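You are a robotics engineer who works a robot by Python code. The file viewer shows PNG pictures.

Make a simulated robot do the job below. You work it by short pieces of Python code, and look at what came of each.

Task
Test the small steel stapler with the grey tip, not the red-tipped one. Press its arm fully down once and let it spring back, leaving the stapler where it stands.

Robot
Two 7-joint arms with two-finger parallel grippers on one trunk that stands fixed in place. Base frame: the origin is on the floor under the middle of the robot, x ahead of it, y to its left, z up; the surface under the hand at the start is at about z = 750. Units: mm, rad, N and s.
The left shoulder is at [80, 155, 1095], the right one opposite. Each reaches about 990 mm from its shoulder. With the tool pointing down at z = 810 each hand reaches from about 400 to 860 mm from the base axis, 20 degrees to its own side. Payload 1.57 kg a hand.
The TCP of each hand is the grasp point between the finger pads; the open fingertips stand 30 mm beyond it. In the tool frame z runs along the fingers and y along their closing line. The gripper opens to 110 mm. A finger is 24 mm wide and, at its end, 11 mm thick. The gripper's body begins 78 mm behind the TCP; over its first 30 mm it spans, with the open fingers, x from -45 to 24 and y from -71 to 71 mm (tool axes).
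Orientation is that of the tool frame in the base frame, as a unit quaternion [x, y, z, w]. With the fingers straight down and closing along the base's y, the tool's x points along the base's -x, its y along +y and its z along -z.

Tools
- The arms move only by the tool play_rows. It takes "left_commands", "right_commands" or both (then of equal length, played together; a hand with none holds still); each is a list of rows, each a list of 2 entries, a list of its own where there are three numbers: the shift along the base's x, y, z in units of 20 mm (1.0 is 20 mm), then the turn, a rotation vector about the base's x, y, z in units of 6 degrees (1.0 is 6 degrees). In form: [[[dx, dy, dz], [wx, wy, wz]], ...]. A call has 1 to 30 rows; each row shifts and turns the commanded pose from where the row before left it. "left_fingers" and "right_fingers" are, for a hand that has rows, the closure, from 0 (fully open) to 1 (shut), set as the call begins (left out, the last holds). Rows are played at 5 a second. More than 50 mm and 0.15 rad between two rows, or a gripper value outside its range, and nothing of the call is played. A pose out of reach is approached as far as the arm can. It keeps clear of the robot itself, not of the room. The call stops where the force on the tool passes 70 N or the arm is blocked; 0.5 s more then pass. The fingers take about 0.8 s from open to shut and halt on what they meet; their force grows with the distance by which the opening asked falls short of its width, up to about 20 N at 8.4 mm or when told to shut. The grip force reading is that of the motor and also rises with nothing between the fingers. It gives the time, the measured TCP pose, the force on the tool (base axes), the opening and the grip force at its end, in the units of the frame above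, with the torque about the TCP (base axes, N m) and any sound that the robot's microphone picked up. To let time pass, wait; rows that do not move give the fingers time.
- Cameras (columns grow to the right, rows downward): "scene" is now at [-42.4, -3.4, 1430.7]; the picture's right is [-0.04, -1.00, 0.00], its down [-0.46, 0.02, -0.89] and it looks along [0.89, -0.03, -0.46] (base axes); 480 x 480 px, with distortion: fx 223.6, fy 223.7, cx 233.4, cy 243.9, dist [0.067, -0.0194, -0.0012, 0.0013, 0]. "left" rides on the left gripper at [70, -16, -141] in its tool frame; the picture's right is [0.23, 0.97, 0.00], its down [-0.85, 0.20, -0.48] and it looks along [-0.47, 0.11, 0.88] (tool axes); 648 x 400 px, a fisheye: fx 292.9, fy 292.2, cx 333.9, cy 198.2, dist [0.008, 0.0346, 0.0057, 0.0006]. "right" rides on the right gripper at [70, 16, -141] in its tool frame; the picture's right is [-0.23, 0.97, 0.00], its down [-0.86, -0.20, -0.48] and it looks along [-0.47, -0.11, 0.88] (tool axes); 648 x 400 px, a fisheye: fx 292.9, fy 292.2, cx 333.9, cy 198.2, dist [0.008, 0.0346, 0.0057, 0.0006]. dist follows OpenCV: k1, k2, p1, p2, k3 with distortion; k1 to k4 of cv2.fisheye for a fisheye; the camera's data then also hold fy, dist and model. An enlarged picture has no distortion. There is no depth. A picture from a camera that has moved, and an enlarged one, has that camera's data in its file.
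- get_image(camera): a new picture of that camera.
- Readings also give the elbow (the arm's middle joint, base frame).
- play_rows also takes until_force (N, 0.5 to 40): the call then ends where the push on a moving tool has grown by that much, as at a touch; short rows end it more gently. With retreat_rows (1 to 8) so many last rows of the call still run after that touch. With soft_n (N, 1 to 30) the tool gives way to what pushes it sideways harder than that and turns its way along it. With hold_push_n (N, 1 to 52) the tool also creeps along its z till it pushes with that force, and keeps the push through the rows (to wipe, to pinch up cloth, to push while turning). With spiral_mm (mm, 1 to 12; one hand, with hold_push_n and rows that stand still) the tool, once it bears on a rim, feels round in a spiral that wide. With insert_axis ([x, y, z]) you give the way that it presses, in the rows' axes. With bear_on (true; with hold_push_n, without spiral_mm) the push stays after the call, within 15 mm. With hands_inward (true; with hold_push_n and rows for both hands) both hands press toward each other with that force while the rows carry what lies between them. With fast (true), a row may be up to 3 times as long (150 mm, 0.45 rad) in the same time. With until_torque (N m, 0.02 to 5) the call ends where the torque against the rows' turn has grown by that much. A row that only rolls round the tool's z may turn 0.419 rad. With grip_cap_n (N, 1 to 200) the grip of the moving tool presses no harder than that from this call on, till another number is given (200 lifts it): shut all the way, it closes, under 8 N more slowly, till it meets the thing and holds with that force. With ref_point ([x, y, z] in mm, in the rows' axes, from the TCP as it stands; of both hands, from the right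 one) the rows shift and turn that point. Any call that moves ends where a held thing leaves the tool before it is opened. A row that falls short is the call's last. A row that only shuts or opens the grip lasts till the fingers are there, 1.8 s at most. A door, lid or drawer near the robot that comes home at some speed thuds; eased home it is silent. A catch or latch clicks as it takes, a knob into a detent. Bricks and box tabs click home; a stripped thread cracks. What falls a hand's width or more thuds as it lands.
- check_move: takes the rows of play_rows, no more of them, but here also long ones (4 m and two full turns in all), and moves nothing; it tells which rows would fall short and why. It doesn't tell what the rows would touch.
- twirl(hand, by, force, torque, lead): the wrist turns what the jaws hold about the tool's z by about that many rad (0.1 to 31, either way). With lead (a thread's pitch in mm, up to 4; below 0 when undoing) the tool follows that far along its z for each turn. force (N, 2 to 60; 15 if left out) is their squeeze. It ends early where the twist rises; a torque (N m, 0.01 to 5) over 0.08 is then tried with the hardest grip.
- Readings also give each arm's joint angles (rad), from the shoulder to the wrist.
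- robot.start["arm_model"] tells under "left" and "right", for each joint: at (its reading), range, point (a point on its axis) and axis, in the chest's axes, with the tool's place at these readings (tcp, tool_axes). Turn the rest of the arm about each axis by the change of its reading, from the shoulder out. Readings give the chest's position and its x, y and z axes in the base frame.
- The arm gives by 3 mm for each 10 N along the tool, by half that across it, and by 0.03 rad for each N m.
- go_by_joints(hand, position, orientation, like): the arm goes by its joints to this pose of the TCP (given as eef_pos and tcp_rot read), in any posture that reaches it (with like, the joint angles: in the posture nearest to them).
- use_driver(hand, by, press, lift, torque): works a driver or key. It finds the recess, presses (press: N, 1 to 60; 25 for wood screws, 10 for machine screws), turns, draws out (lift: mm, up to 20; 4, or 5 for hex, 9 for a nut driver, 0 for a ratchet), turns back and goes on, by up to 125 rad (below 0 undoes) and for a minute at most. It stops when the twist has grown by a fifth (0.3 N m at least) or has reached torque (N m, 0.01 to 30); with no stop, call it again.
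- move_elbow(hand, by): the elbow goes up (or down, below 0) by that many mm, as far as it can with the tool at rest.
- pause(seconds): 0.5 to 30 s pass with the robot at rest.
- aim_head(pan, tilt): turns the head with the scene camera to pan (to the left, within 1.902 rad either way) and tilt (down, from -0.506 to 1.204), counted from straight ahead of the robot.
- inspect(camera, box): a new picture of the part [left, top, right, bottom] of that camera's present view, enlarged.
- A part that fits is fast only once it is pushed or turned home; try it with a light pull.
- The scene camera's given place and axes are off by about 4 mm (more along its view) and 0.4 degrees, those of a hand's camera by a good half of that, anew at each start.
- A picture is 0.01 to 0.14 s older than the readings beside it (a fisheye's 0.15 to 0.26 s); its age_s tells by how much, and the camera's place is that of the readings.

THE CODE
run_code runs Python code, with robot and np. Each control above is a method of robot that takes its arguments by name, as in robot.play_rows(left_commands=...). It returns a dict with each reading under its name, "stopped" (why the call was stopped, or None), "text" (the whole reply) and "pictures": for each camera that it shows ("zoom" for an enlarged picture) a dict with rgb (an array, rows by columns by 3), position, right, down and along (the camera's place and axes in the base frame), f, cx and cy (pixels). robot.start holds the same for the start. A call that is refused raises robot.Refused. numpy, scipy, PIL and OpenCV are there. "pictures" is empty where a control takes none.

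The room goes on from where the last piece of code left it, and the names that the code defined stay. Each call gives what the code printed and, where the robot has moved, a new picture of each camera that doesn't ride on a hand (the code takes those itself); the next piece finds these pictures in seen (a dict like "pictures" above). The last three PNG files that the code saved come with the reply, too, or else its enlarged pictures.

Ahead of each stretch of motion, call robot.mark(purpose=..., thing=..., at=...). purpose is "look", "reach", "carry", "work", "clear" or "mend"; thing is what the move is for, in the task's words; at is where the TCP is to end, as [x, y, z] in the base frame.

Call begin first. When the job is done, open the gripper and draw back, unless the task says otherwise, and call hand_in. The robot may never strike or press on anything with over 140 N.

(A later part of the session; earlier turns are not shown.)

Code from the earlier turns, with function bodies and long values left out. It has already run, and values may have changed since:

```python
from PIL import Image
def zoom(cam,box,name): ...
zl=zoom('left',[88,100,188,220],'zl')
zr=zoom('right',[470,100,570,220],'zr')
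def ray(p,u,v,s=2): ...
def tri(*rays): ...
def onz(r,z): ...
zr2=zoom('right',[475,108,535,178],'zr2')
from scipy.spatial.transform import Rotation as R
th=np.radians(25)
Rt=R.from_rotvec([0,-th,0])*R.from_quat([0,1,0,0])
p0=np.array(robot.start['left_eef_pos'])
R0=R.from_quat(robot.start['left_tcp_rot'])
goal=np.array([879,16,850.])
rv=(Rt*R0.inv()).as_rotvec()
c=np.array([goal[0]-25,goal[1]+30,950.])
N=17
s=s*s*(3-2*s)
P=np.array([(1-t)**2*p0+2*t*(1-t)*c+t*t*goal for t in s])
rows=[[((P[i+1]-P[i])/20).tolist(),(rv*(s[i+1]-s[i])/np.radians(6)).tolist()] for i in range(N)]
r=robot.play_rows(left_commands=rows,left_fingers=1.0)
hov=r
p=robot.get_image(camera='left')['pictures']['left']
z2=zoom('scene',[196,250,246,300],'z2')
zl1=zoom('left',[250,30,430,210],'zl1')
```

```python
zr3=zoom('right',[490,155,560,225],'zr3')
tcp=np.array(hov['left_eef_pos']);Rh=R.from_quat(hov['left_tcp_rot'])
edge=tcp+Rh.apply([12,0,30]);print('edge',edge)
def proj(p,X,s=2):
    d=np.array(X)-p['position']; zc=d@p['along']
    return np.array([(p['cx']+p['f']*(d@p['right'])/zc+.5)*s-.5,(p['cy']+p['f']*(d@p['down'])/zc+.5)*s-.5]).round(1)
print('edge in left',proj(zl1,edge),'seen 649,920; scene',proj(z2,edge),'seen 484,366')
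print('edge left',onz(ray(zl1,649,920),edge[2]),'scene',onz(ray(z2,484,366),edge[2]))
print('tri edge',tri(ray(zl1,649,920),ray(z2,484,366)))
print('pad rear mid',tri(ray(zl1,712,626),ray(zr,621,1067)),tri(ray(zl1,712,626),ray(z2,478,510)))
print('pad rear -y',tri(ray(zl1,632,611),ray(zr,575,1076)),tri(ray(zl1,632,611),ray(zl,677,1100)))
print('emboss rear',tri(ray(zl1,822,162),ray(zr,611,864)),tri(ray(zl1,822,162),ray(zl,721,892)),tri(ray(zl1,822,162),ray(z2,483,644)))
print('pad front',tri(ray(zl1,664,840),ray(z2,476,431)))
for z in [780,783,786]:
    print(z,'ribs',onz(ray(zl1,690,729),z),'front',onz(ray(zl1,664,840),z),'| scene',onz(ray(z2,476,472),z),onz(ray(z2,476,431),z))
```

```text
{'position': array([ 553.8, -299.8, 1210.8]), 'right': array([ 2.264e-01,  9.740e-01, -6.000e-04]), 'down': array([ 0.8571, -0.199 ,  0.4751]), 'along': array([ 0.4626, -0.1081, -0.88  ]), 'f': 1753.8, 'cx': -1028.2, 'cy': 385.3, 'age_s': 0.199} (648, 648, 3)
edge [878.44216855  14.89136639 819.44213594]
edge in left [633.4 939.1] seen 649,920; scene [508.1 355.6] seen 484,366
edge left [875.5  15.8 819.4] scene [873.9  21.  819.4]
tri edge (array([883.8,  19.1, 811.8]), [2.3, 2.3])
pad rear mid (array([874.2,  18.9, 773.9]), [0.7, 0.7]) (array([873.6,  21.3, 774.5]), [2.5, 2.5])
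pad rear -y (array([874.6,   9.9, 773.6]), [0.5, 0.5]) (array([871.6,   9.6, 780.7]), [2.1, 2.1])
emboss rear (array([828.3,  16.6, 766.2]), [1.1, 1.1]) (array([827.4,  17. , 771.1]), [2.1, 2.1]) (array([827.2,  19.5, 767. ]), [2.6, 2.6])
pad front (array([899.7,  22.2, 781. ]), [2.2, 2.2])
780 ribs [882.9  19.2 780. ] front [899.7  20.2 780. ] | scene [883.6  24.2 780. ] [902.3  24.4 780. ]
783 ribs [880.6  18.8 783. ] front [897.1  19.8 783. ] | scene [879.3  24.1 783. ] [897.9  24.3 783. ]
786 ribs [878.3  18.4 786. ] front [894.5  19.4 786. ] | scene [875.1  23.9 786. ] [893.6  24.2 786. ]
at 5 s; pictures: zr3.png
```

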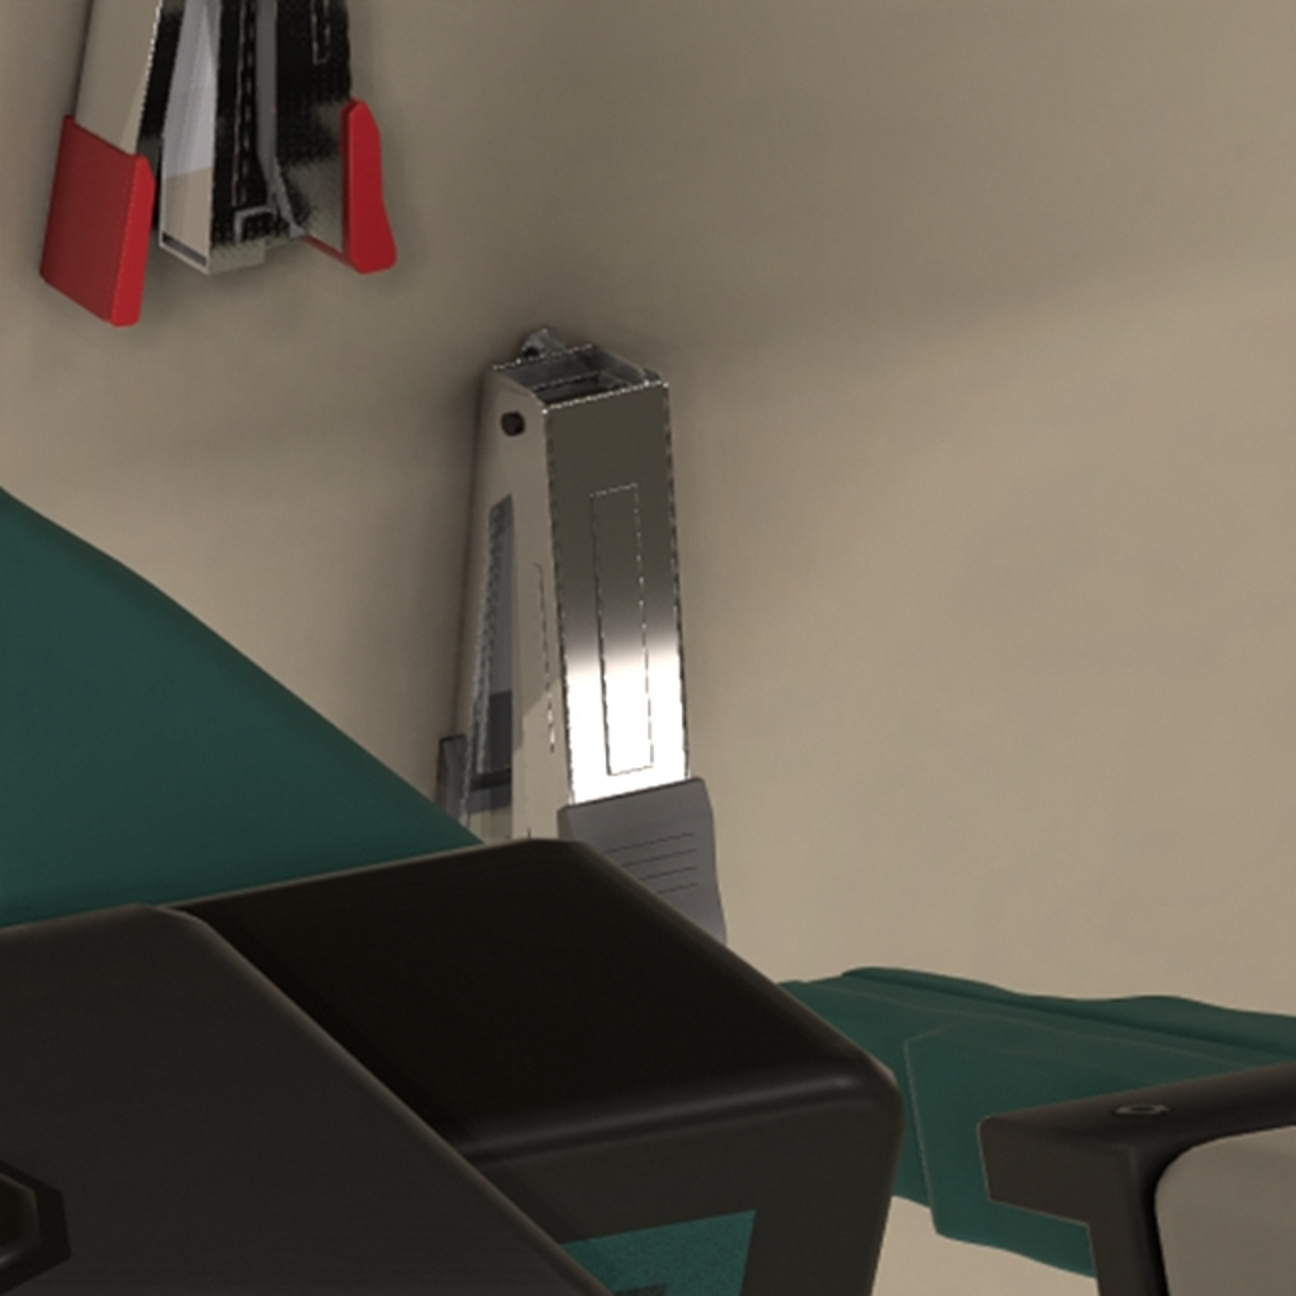

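```python
robot.mark(purpose="reach",thing="grey tip of the small steel stapler's arm",at=[885,18,812])
steps=[[1.5,.6,-3],[2,.8,-4.5],[2,.8,-4.5],[1.5,.6,-4.5],[1,.4,-4.5],[.4,0,-4.5],[0,0,-4],[0,0,-3]]+[[0,0,-2]]*7
rows=[[(np.array(d)/20).tolist(),[0,0,0]] for d in steps]
r=robot.play_rows(left_commands=rows,until_force=1.5)
print(r['text']); touch=r
zl2=zoom('left',[270,50,430,210],'zl2')
zr4=zoom('right',[490,155,560,225],'zr4')
z3=zoom('scene',[206,266,236,296],'z3')
```

```text
t: 7.3
left_eef_pos: [885.2, 18.5, 815.0]
left_tcp_rot: [0.0, 0.976, 0.003, 0.217]
left_wrist_force: [0.3, 0.3, 1.1]
left_wrist_torque: [0.01, 0.02, 0.01]
left_finger_gap: 0.0
left_gripper_force: 15.8
left_joint angles: [-0.209, 1.312, -0.087, 0.782, -0.246, 0.656, 0.332]
left_elbow: [461.6, 90.3, 1170.6]
right_eef_pos: [621.7, -316.9, 1070.5]
right_tcp_rot: [0.001, 1.0, 0.0, 0.0]
right_wrist_force: [-0.3, 0.2, 0.2]
right_wrist_torque: [0.02, -0.03, -0.02]
right_finger_gap: 110.0
right_gripper_force: 0.0
right_joint angles: [0.211, 0.473, -0.021, 1.461, -0.157, 1.173, -0.171]
right_elbow: [289.0, -252.8, 1414.2]
left joints allow a turn about the tool's z of: [3.665, -3.142]
chest position: [84.6, -1.3, 1094.8]
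chest axes: [[1.0, 0.0, -0.0041], [0.0, 1.0, 0.0008], [0.0041, -0.0008, 1.0]]
head pan, tilt: [-0.038, 0.473]
stopped in row 11 (left hand): the force on the tool changed by as much as was asked; the commanded pose now lies on the row's line, as far along as the tool got
{'position': array([762.3,   2.1, 913.6]), 'right': array([-0.2054,  0.9743, -0.0921]), 'down': array([0.5733, 0.1962, 0.7955]), 'along': array([ 0.7931,  0.1106, -0.5989]), 'f': 1052.5, 'cx': 255.7, 'cy': 603.6, 'age_s': 0.223} (648, 648, 3)
{'position': array([ 553.8, -299.8, 1210.8]), 'right': array([ 2.264e-01,  9.740e-01, -7.000e-04]), 'down': array([ 0.8571, -0.1989,  0.4751]), 'along': array([ 0.4626, -0.1081, -0.88  ]), 'f': 1753.8, 'cx': -1028.2, 'cy': 385.3, 'age_s': 0.194} (648, 648, 3)
{'position': array([ -41.6,   -4.6, 1430.7]), 'right': array([-3.770e-02, -9.993e-01, -6.000e-04]), 'down': array([-0.4596,  0.0179, -0.888 ]), 'along': array([ 0.8874, -0.0332, -0.4599]), 'f': 3577.7, 'cx': 438.5, 'cy': -351.9, 'age_s': 0.08} (480, 480, 3)
at 7 s; pictures: scene, zl2.png, zr4.png, z3.png
```

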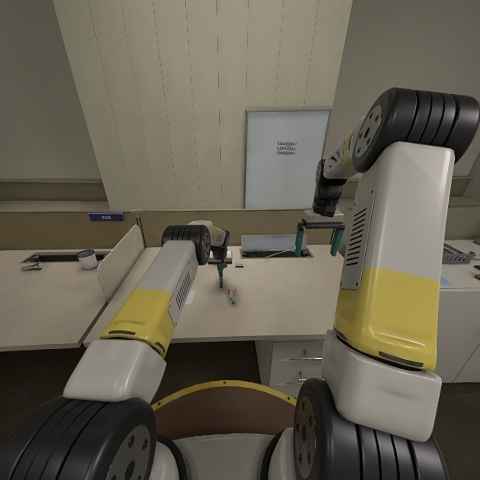

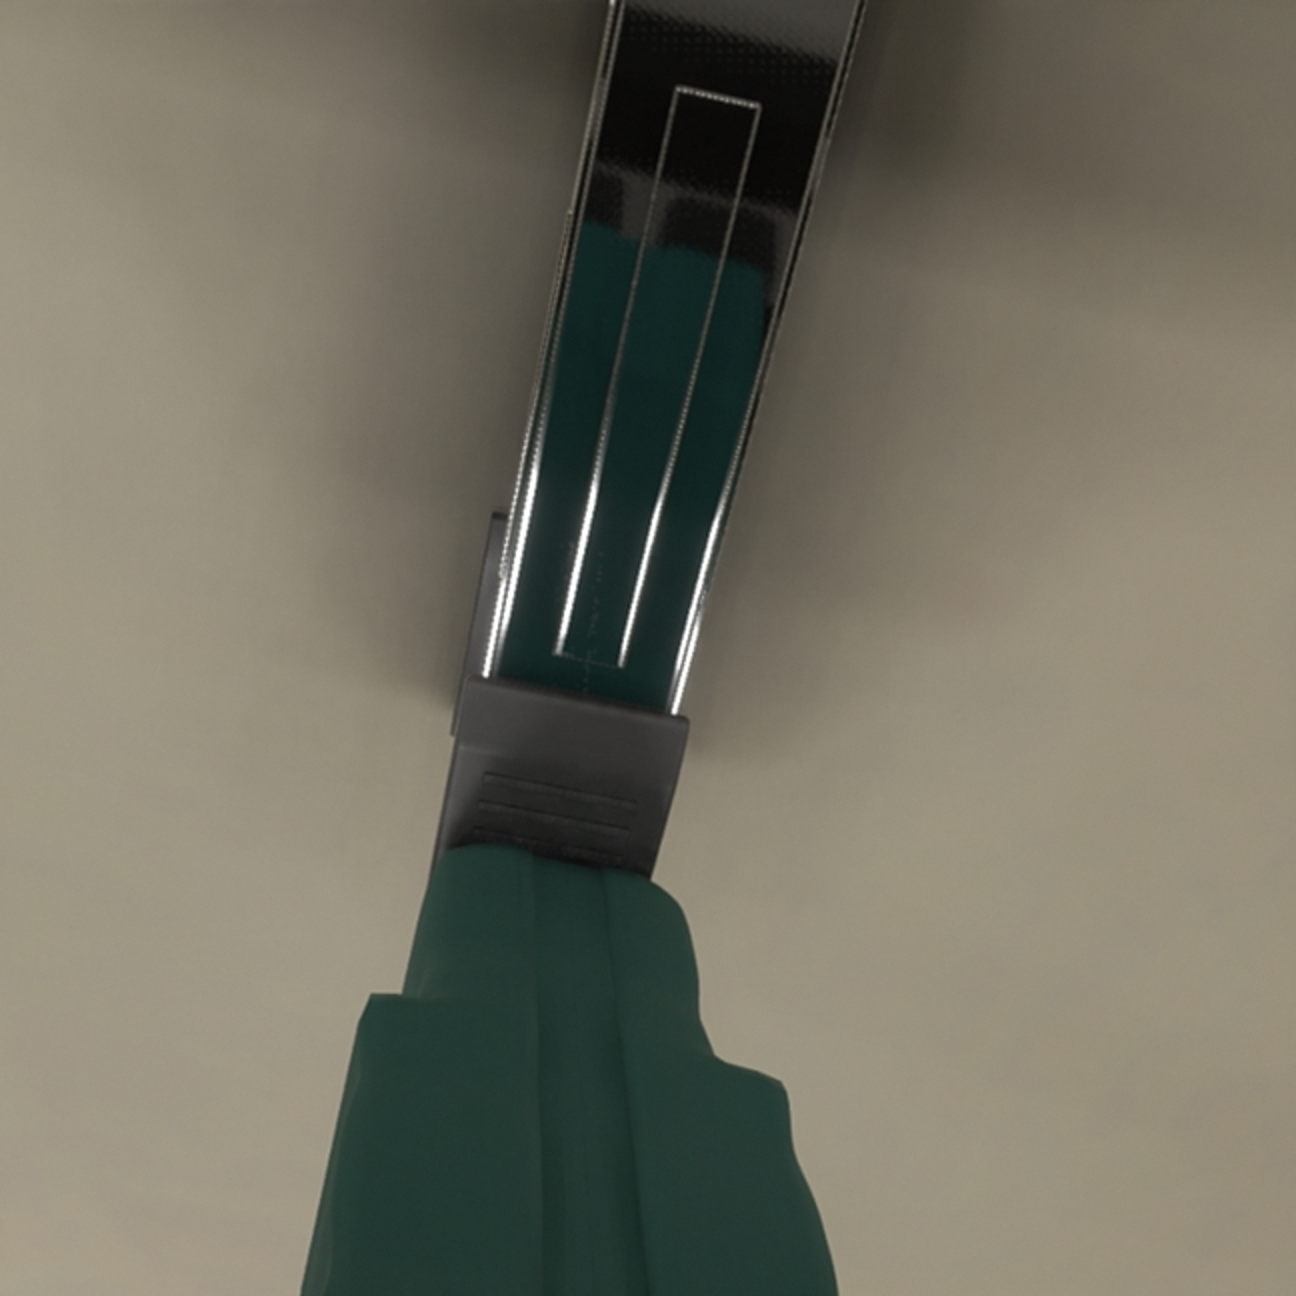

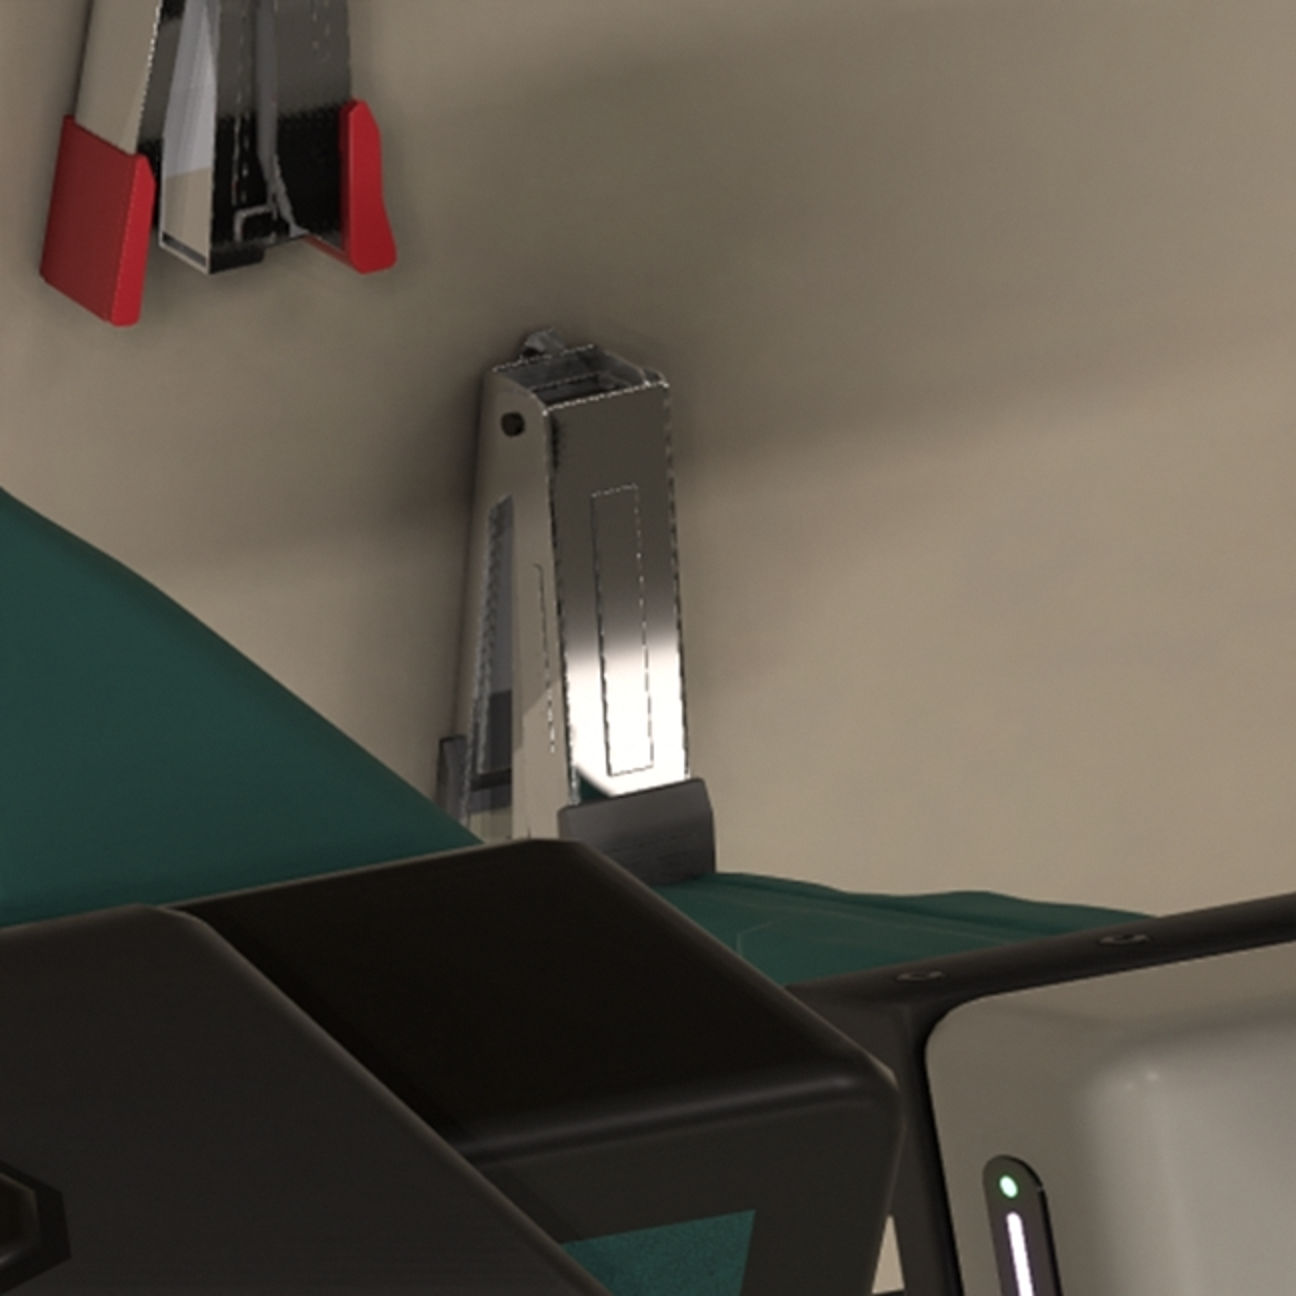

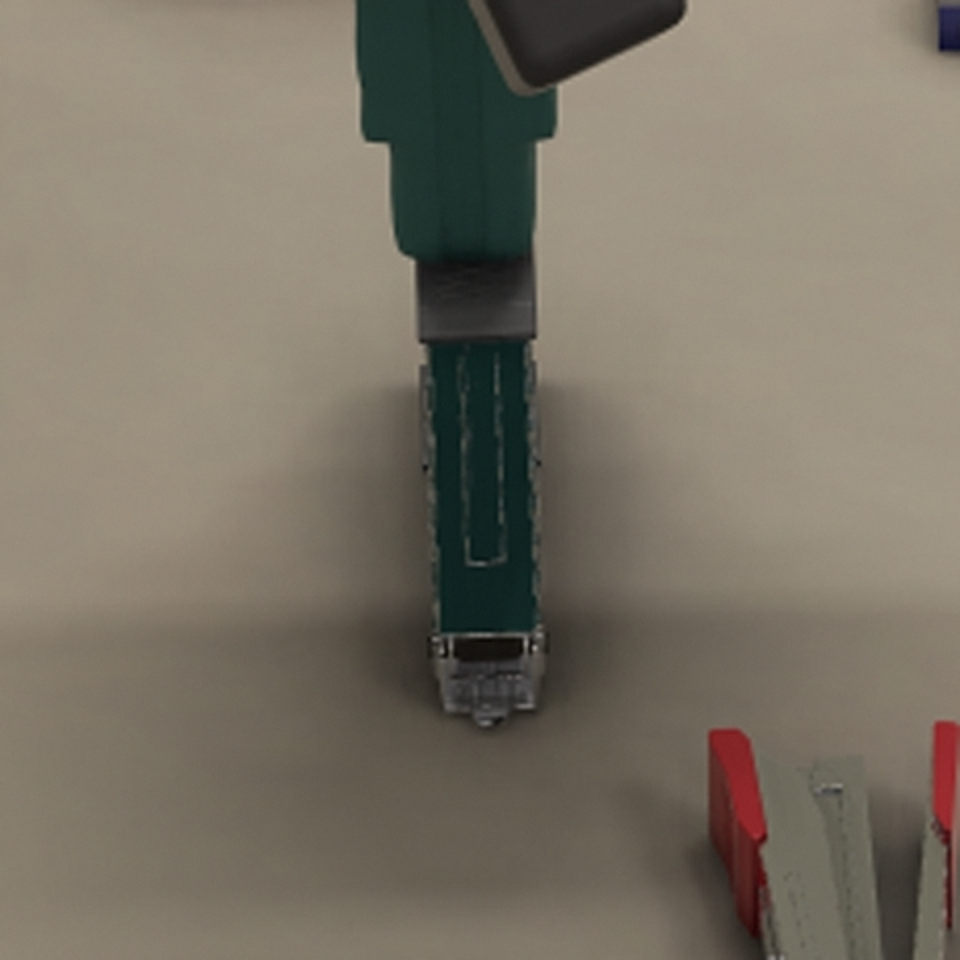

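```python
robot.mark(purpose="work",thing="arm of the small steel stapler with the grey tip",at=[888.5,18.5,799])
steps=[[.6,0,-2],[.9,0,-3],[.8,0,-3],[.6,0,-3],[.4,0,-3],[.3,0,-2.5],[.2,0,-2],[.1,0,-1.5]]
rows=[[(np.array(d)/20).tolist(),[0,0,0]] for d in steps]
r=robot.play_rows(left_commands=rows)
print(r['text']); pr1=r
zl3=zoom('left',[270,50,430,210],'zl3')
zr5=zoom('right',[490,155,560,225],'zr5')
z4=zoom('scene',[206,266,236,296],'z4')
```

```text
t: 9.1
left_eef_pos: [890.1, 18.1, 804.9]
left_tcp_rot: [0.0, 0.976, 0.003, 0.218]
left_wrist_force: [-4.3, 0.9, 16.3]
left_wrist_torque: [0.04, 0.13, 0.02]
left_finger_gap: 0.0
left_gripper_force: 16.2
left_joint angles: [-0.202, 1.354, -0.084, 0.728, -0.244, 0.663, 0.328]
left_elbow: [468.7, 87.2, 1150.1]
right_eef_pos: [621.4, -316.8, 1070.7]
right_tcp_rot: [0.001, 1.0, 0.0, 0.0]
right_wrist_force: [0.1, -0.7, -0.2]
right_wrist_torque: [0.01, -0.01, 0.01]
right_finger_gap: 110.0
right_gripper_force: 0.0
right_joint angles: [0.209, 0.476, -0.021, 1.457, -0.157, 1.175, -0.169]
right_elbow: [286.8, -254.1, 1414.6]
left joints allow a turn about the tool's z of: [3.491, -2.967]
chest position: [82.9, -3.0, 1095.1]
chest axes: [[1.0, 0.0, -0.003], [0.0, 1.0, 0.0007], [0.003, -0.0007, 1.0]]
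head pan, tilt: [-0.038, 0.473]
{'position': array([7.653e+02, 9.000e-01, 9.018e+02]), 'right': array([-0.2051,  0.9743, -0.0928]), 'down': array([0.5697, 0.196 , 0.7981]), 'along': array([ 0.7958,  0.1108, -0.5953]), 'f': 1052.5, 'cx': 255.7, 'cy': 603.6, 'age_s': 0.229} (648, 648, 3)
{'position': array([ 553.5, -299.8, 1211. ]), 'right': array([ 2.264e-01,  9.740e-01, -6.000e-04]), 'down': array([ 0.857 , -0.1989,  0.4753]), 'along': array([ 0.4628, -0.1081, -0.8798]), 'f': 1753.8, 'cx': -1028.2, 'cy': 385.3, 'age_s': 0.2} (648, 648, 3)
{'position': array([ -43.3,   -4.5, 1430.7]), 'right': array([-3.770e-02, -9.993e-01, -6.000e-04]), 'down': array([-0.4585,  0.0178, -0.8885]), 'along': array([ 0.8879, -0.0332, -0.4589]), 'f': 3577.7, 'cx': 438.5, 'cy': -351.9, 'age_s': 0.087} (480, 480, 3)
at 9 s; pictures: scene, zl3.png, zr5.png, z4.png
```

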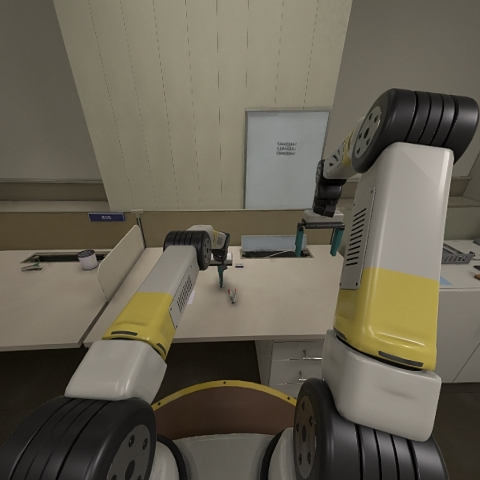

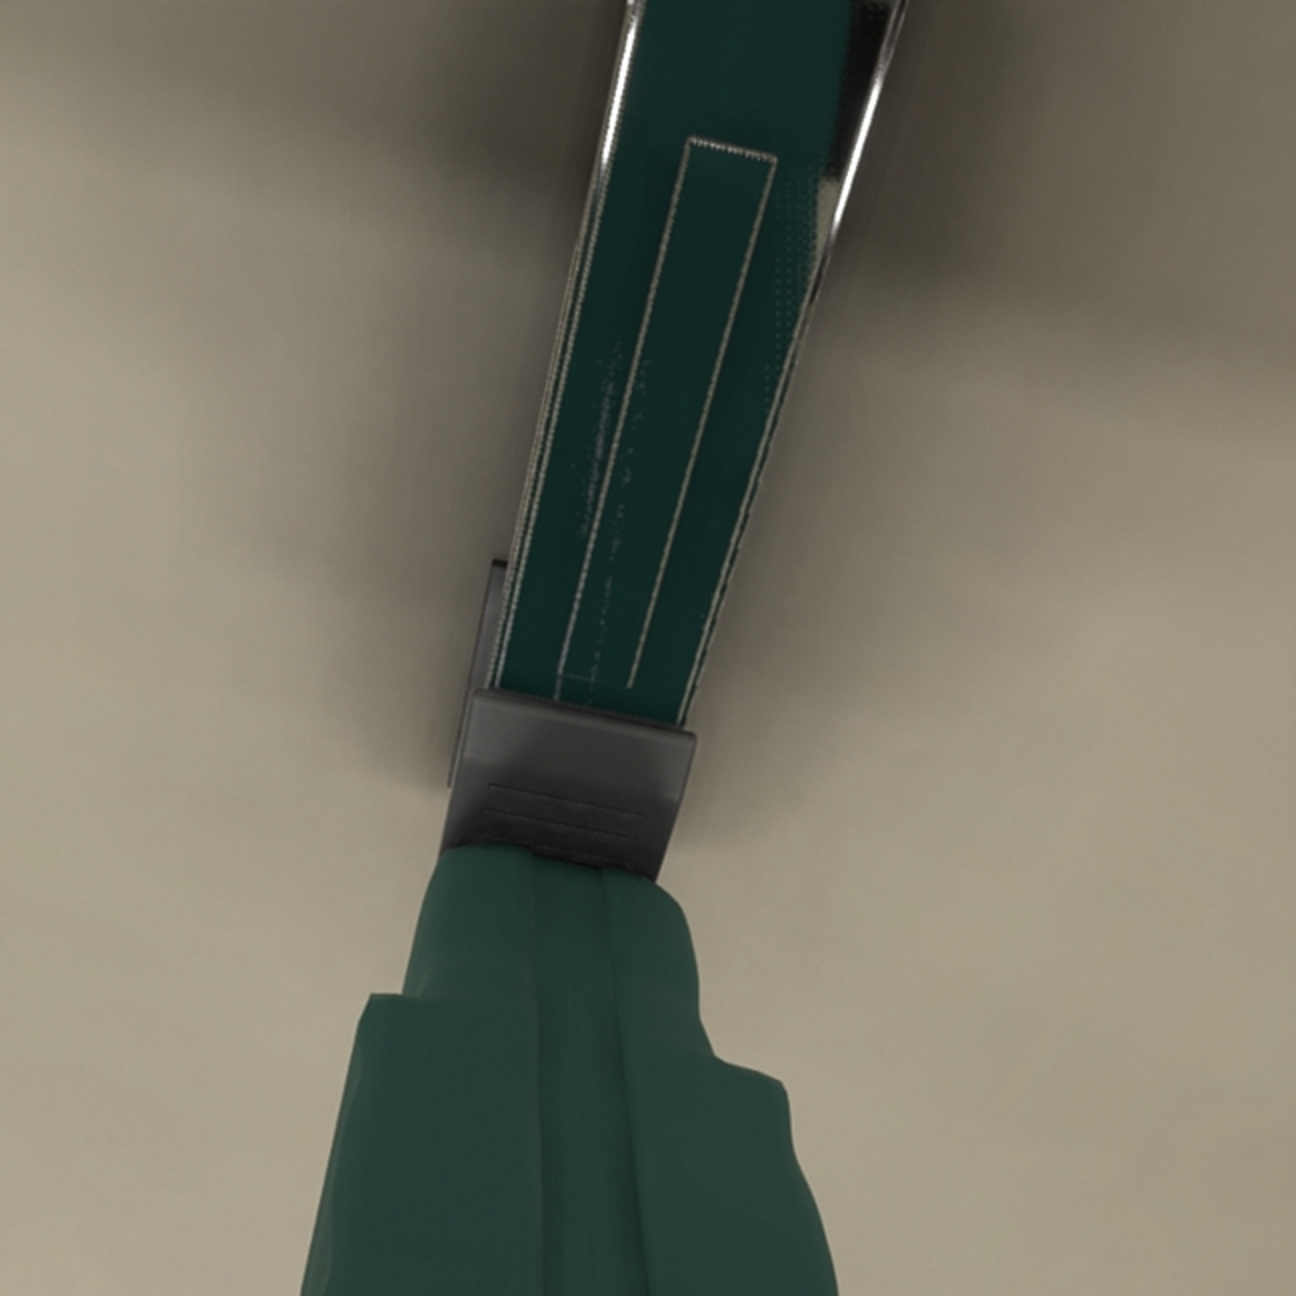

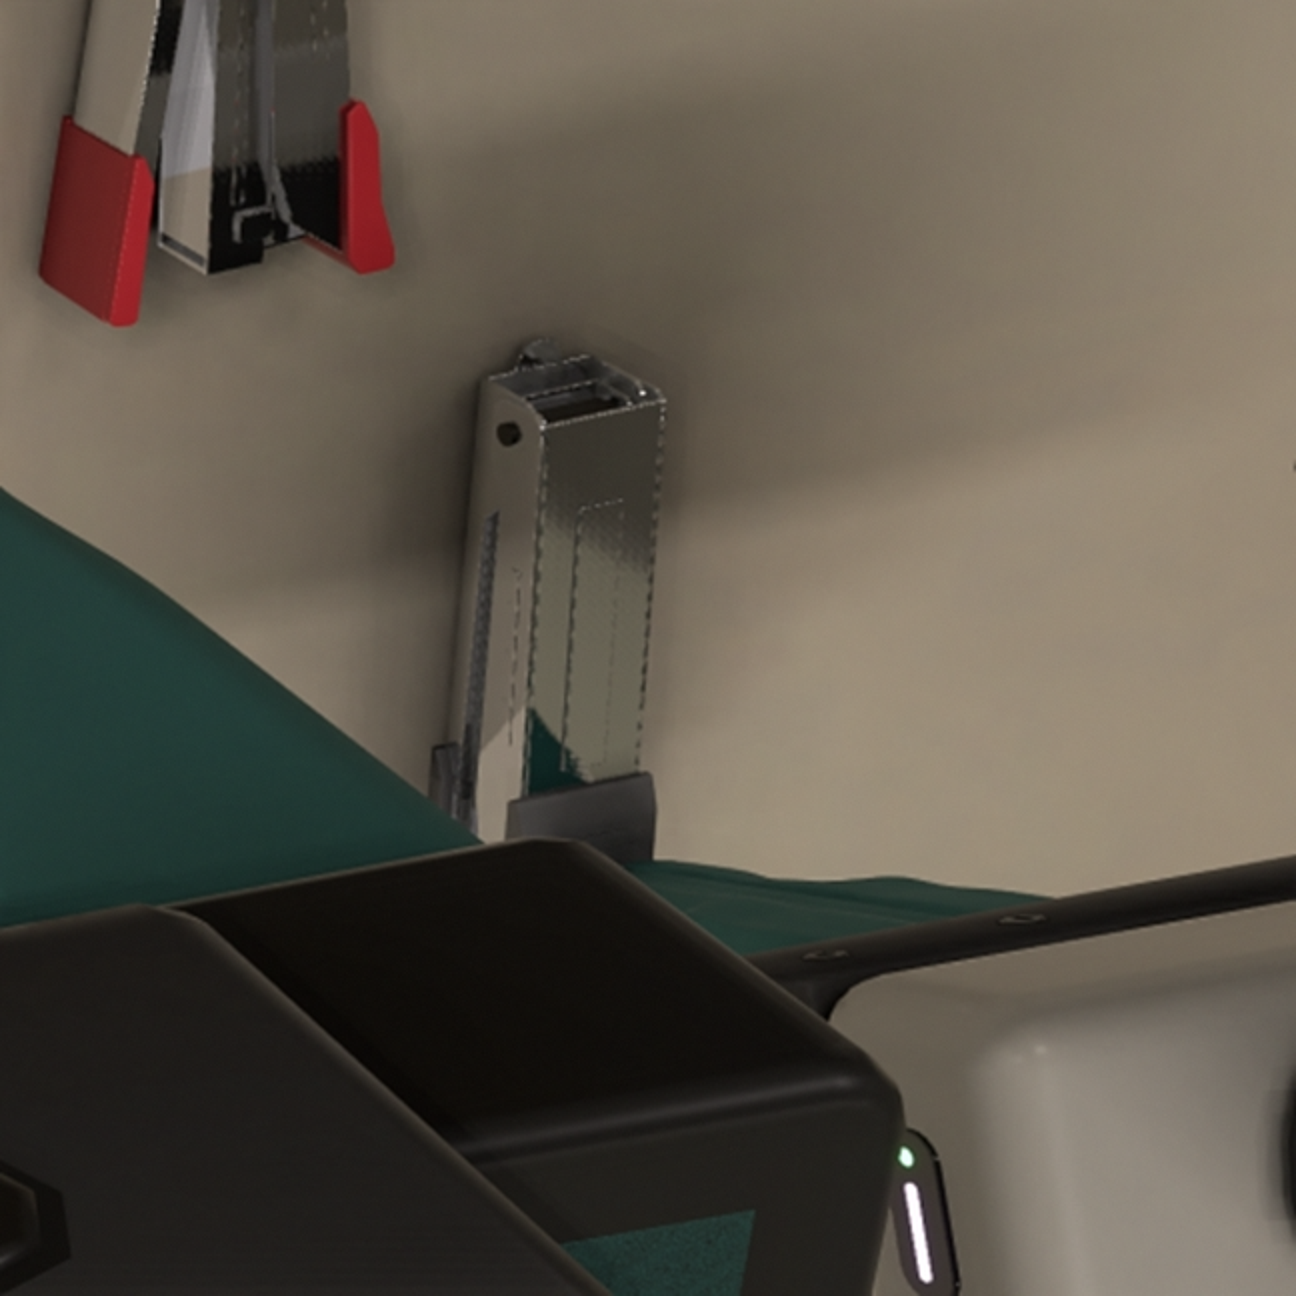

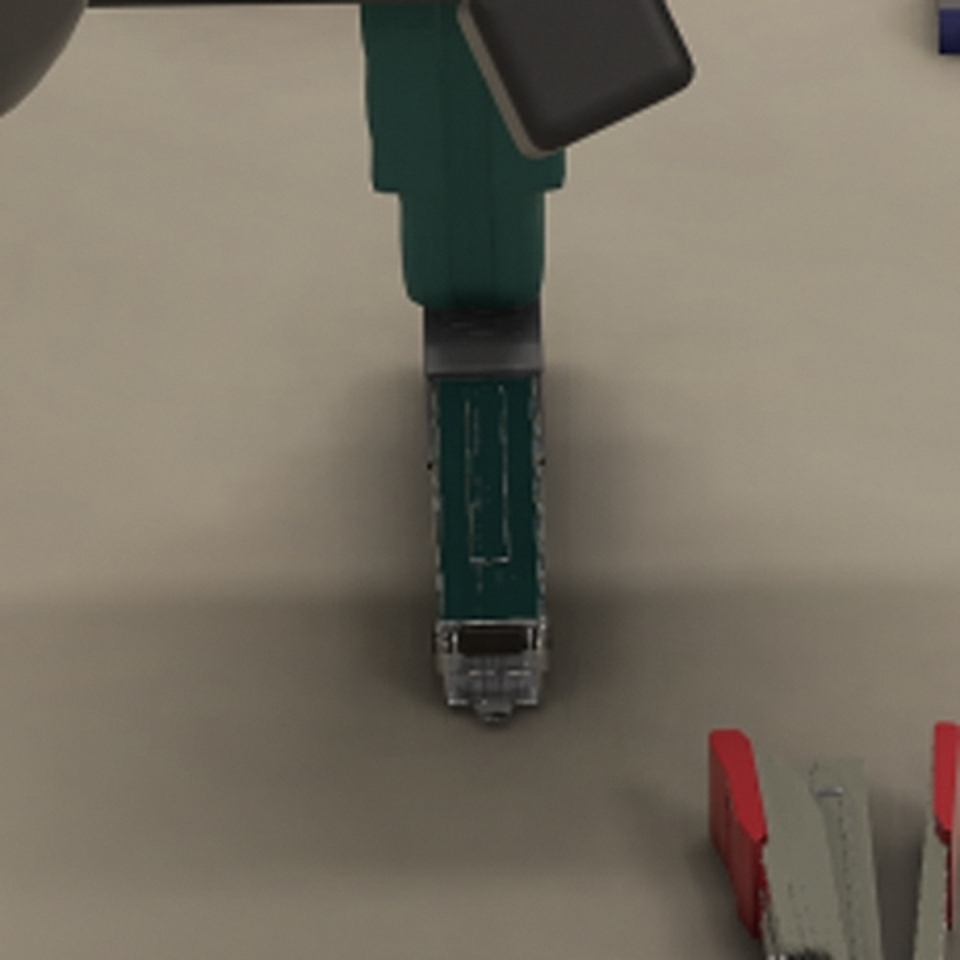

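```python
def ony(r,y):
    o,d=r; return (o+d*(y-o[1])/d[1]).round(1)
for nm,zz,pin,pad in [('rest',zr4,(512,423),(561,810)),('pressed',zr5,(509,433),(511,802))]:
    a=ony(ray(zz,*pin),6.5); b=ony(ray(zz,*pad),7.6)
    print(nm,a,b,np.degrees(np.arctan2(b[2]-a[2],b[0]-a[0])))
robot.mark(purpose="work",thing="arm of the small steel stapler with the grey tip",at=[890,18,801])
steps=[[-.2,0,-2],[-.3,0,-3],[-.3,0,-3],[-.2,0,-2.5],[0,0,-1.5]]
rows=[[(np.array(d)/20).tolist(),[0,0,0]] for d in steps]
r=robot.play_rows(left_commands=rows)
print(r['text']); pr2=r
zl4=zoom('left',[270,50,430,210],'zl4')
zr6=zoom('right',[490,155,560,225],'zr6')
z5=zoom('scene',[206,266,236,296],'z5')
```

```text
rest [820.2   6.5 756. ] [873.5   7.6 774.3] 18.94937521954235
pressed [821.7   6.5 755.9] [877.8   7.6 764.4] 8.615648184164126
t: 10.4
left_eef_pos: [888.9, 18.4, 800.1]
left_tcp_rot: [0.001, 0.975, 0.002, 0.223]
left_wrist_force: [-4.4, 1.4, 27.7]
left_wrist_torque: [0.03, 0.07, 0.01]
left_finger_gap: 0.0
left_gripper_force: 15.7
left_joint angles: [-0.202, 1.363, -0.087, 0.726, -0.244, 0.649, 0.33]
left_elbow: [463.6, 87.2, 1152.3]
right_eef_pos: [621.2, -316.8, 1070.8]
right_tcp_rot: [0.001, 1.0, 0.0, 0.0]
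right_wrist_force: [-0.8, 0.1, 0.7]
right_wrist_torque: [-0.03, 0.01, 0.01]
right_finger_gap: 110.0
right_gripper_force: 0.0
right_joint angles: [0.209, 0.48, -0.021, 1.454, -0.157, 1.175, -0.169]
right_elbow: [290.2, -252.6, 1414.4]
left joints allow a turn about the tool's z of: [3.491, -2.967]
chest position: [81.9, -1.6, 1094.3]
chest axes: [[1.0, 0.0, -0.002], [0.0, 1.0, 0.0007], [0.002, -0.0007, 1.0]]
head pan, tilt: [-0.038, 0.473]
{'position': array([7.655e+02, 7.000e-01, 8.962e+02]), 'right': array([-0.2029,  0.9747, -0.0941]), 'down': array([0.5648, 0.195 , 0.8018]), 'along': array([ 0.7999,  0.1095, -0.5902]), 'f': 1052.5, 'cx': 255.7, 'cy': 603.6, 'age_s': 0.231} (648, 648, 3)
{'position': array([ 553.4, -299.7, 1211.1]), 'right': array([ 2.264e-01,  9.740e-01, -6.000e-04]), 'down': array([ 0.8569, -0.1989,  0.4754]), 'along': array([ 0.4629, -0.1082, -0.8798]), 'f': 1753.8, 'cx': -1028.2, 'cy': 385.3, 'age_s': 0.202} (648, 648, 3)
{'position': array([ -44.6,   -4.5, 1430.7]), 'right': array([-3.770e-02, -9.993e-01, -6.000e-04]), 'down': array([-0.4577,  0.0178, -0.8889]), 'along': array([ 0.8883, -0.0332, -0.4581]), 'f': 3577.7, 'cx': 438.5, 'cy': -351.9, 'age_s': 0.089} (480, 480, 3)
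at 10 s; pictures: scene, zl4.png, zr6.png, z5.png
```

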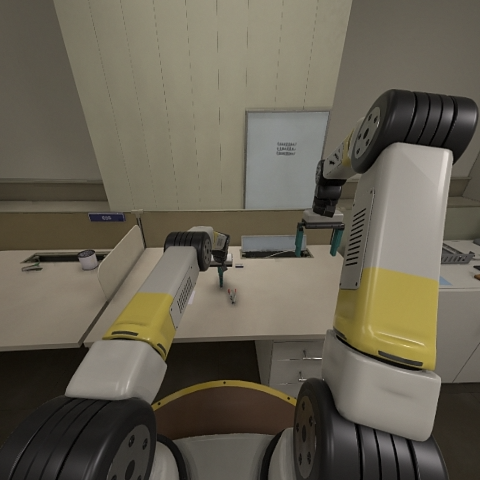

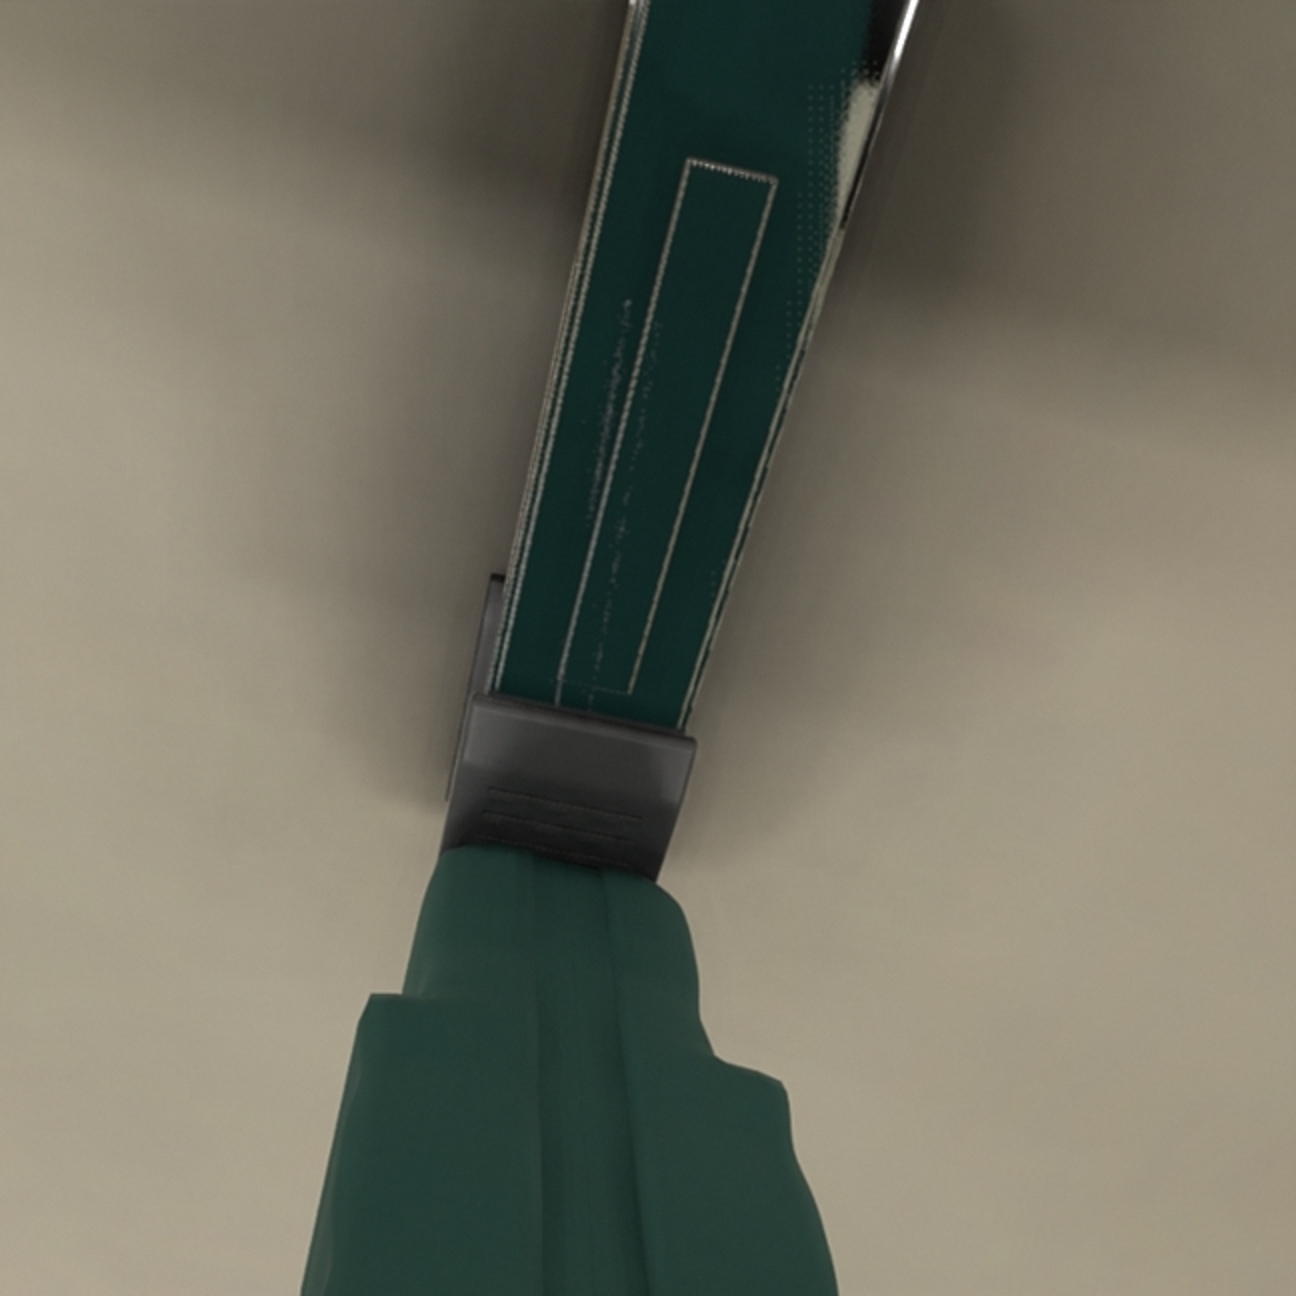

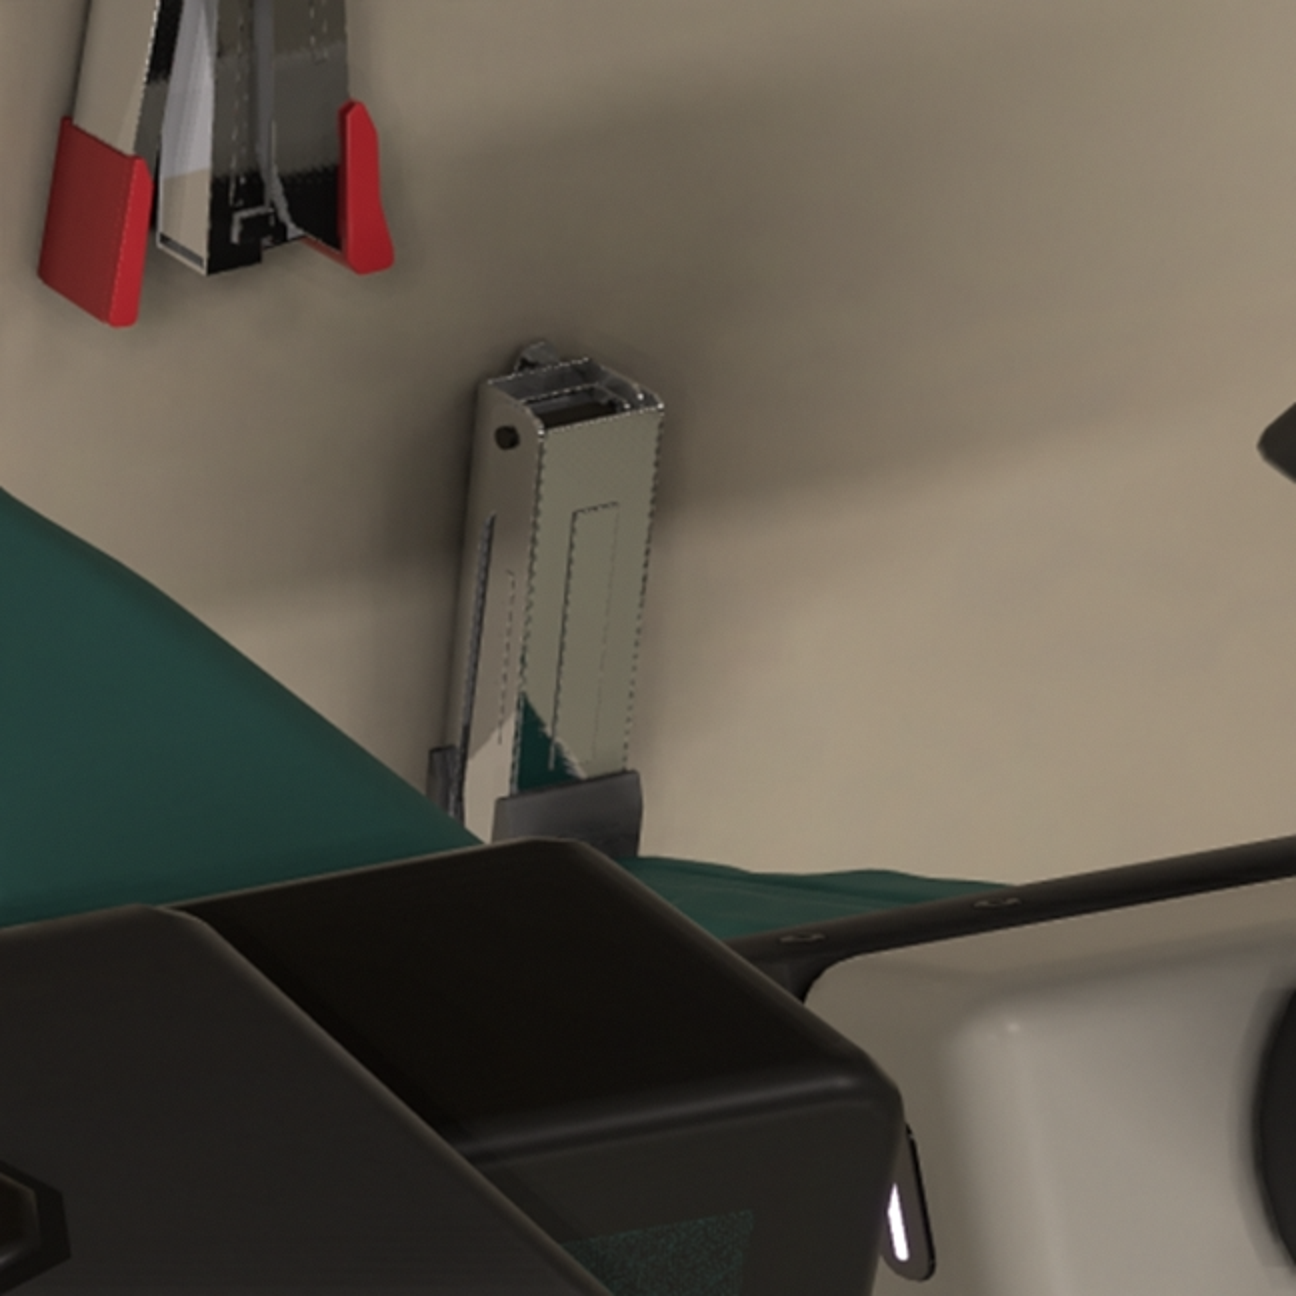

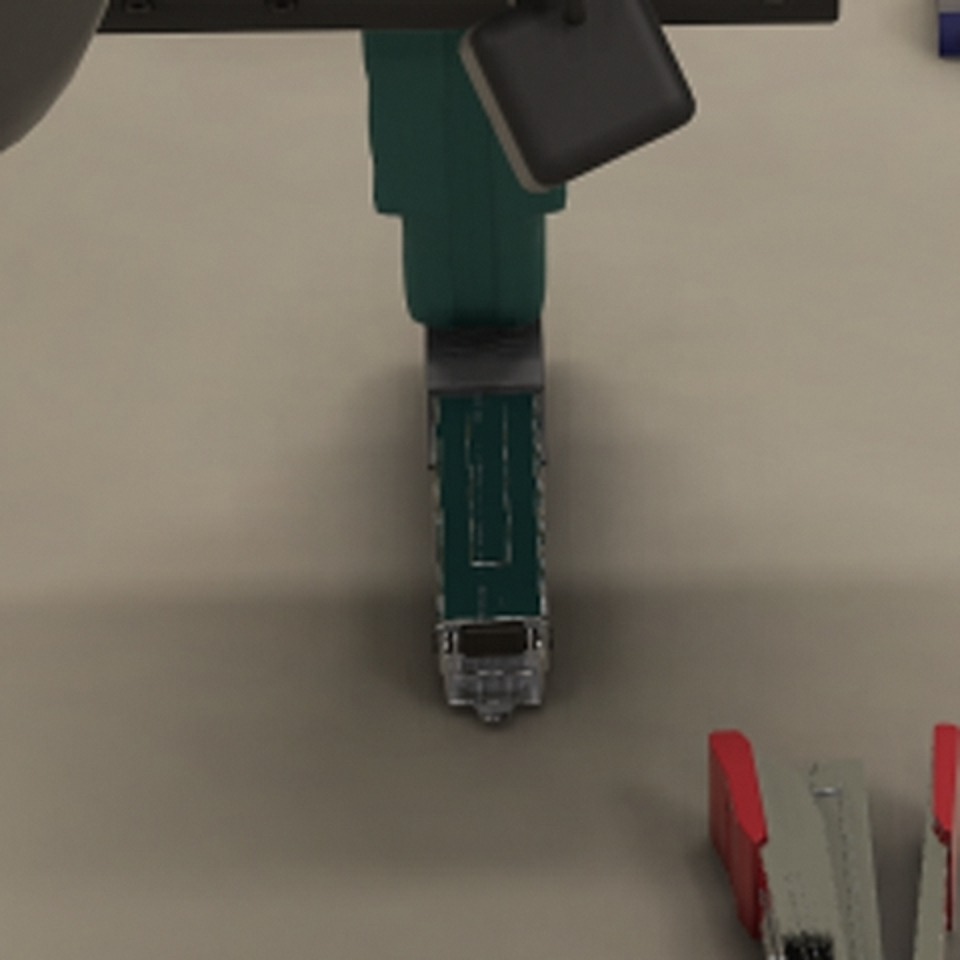

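```python
a=ony(ray(zr6,507,437),6.5); b=ony(ray(zr6,497,799),7.6)
print(a,b,np.degrees(np.arctan2(b[2]-a[2],b[0]-a[0])))
robot.mark(purpose="work",thing="arm of the small steel stapler with the grey tip",at=[889,18,799])
steps=[[-.1,0,-2],[-.2,0,-2.5],[-.2,0,-2.5],[0,0,-1.5]]
rows=[[(np.array(d)/20).tolist(),[0,0,0]] for d in steps]
r=robot.play_rows(left_commands=rows)
print(r['text']); pr3=r
zl5=zoom('left',[270,50,430,210],'zl5')
zr7=zoom('right',[490,155,560,225],'zr7')
z6=zoom('scene',[206,266,236,296],'z6')
```

```text
[822.4   6.5 755.8] [878.8   7.6 761.5] 5.77093622157439
t: 11.3
left_eef_pos: [889.4, 18.2, 799.9]
left_tcp_rot: [0.001, 0.975, 0.002, 0.223]
left_wrist_force: [-10.5, 3.1, 42.5]
left_wrist_torque: [0.1, 0.24, 0.01]
left_finger_gap: 0.0
left_gripper_force: 15.7
left_joint angles: [-0.202, 1.372, -0.087, 0.714, -0.244, 0.653, 0.33]
left_elbow: [463.2, 85.3, 1147.9]
right_eef_pos: [621.9, -316.1, 1070.1]
right_tcp_rot: [0.001, 1.0, 0.0, 0.0]
right_wrist_force: [-0.7, 0.4, -0.1]
right_wrist_torque: [0.04, 0.0, -0.01]
right_finger_gap: 110.0
right_gripper_force: 0.1
right_joint angles: [0.209, 0.483, -0.021, 1.45, -0.159, 1.176, -0.169]
right_elbow: [292.0, -252.9, 1412.7]
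left joints allow a turn about the tool's z of: [3.491, -2.967]
chest position: [81.5, -1.8, 1095.2]
chest axes: [[1.0, 0.0001, -0.001], [-0.0001, 1.0, 0.0007], [0.001, -0.0007, 1.0]]
head pan, tilt: [-0.038, 0.473]
{'position': array([765. ,   1.5, 896.2]), 'right': array([-0.2045,  0.9743, -0.0946]), 'down': array([0.5608, 0.1959, 0.8044]), 'along': array([ 0.8022,  0.1115, -0.5865]), 'f': 1052.5, 'cx': 255.7, 'cy': 603.6, 'age_s': 0.217} (648, 648, 3)
{'position': array([ 552. , -298.9, 1211.6]), 'right': array([2.277e-01, 9.737e-01, 5.000e-04]), 'down': array([ 0.8557, -0.2003,  0.4771]), 'along': array([ 0.4647, -0.1082, -0.8789]), 'f': 1753.8, 'cx': -1028.2, 'cy': 385.3, 'age_s': 0.187} (648, 648, 3)
{'position': array([ -46.1,   -4.4, 1430.6]), 'right': array([-3.760e-02, -9.993e-01, -6.000e-04]), 'down': array([-0.4568,  0.0178, -0.8894]), 'along': array([ 0.8888, -0.0332, -0.4572]), 'f': 3577.7, 'cx': 438.5, 'cy': -351.9, 'age_s': 0.074} (480, 480, 3)
at 11 s; pictures: scene, zl5.png, zr7.png, z6.png
```

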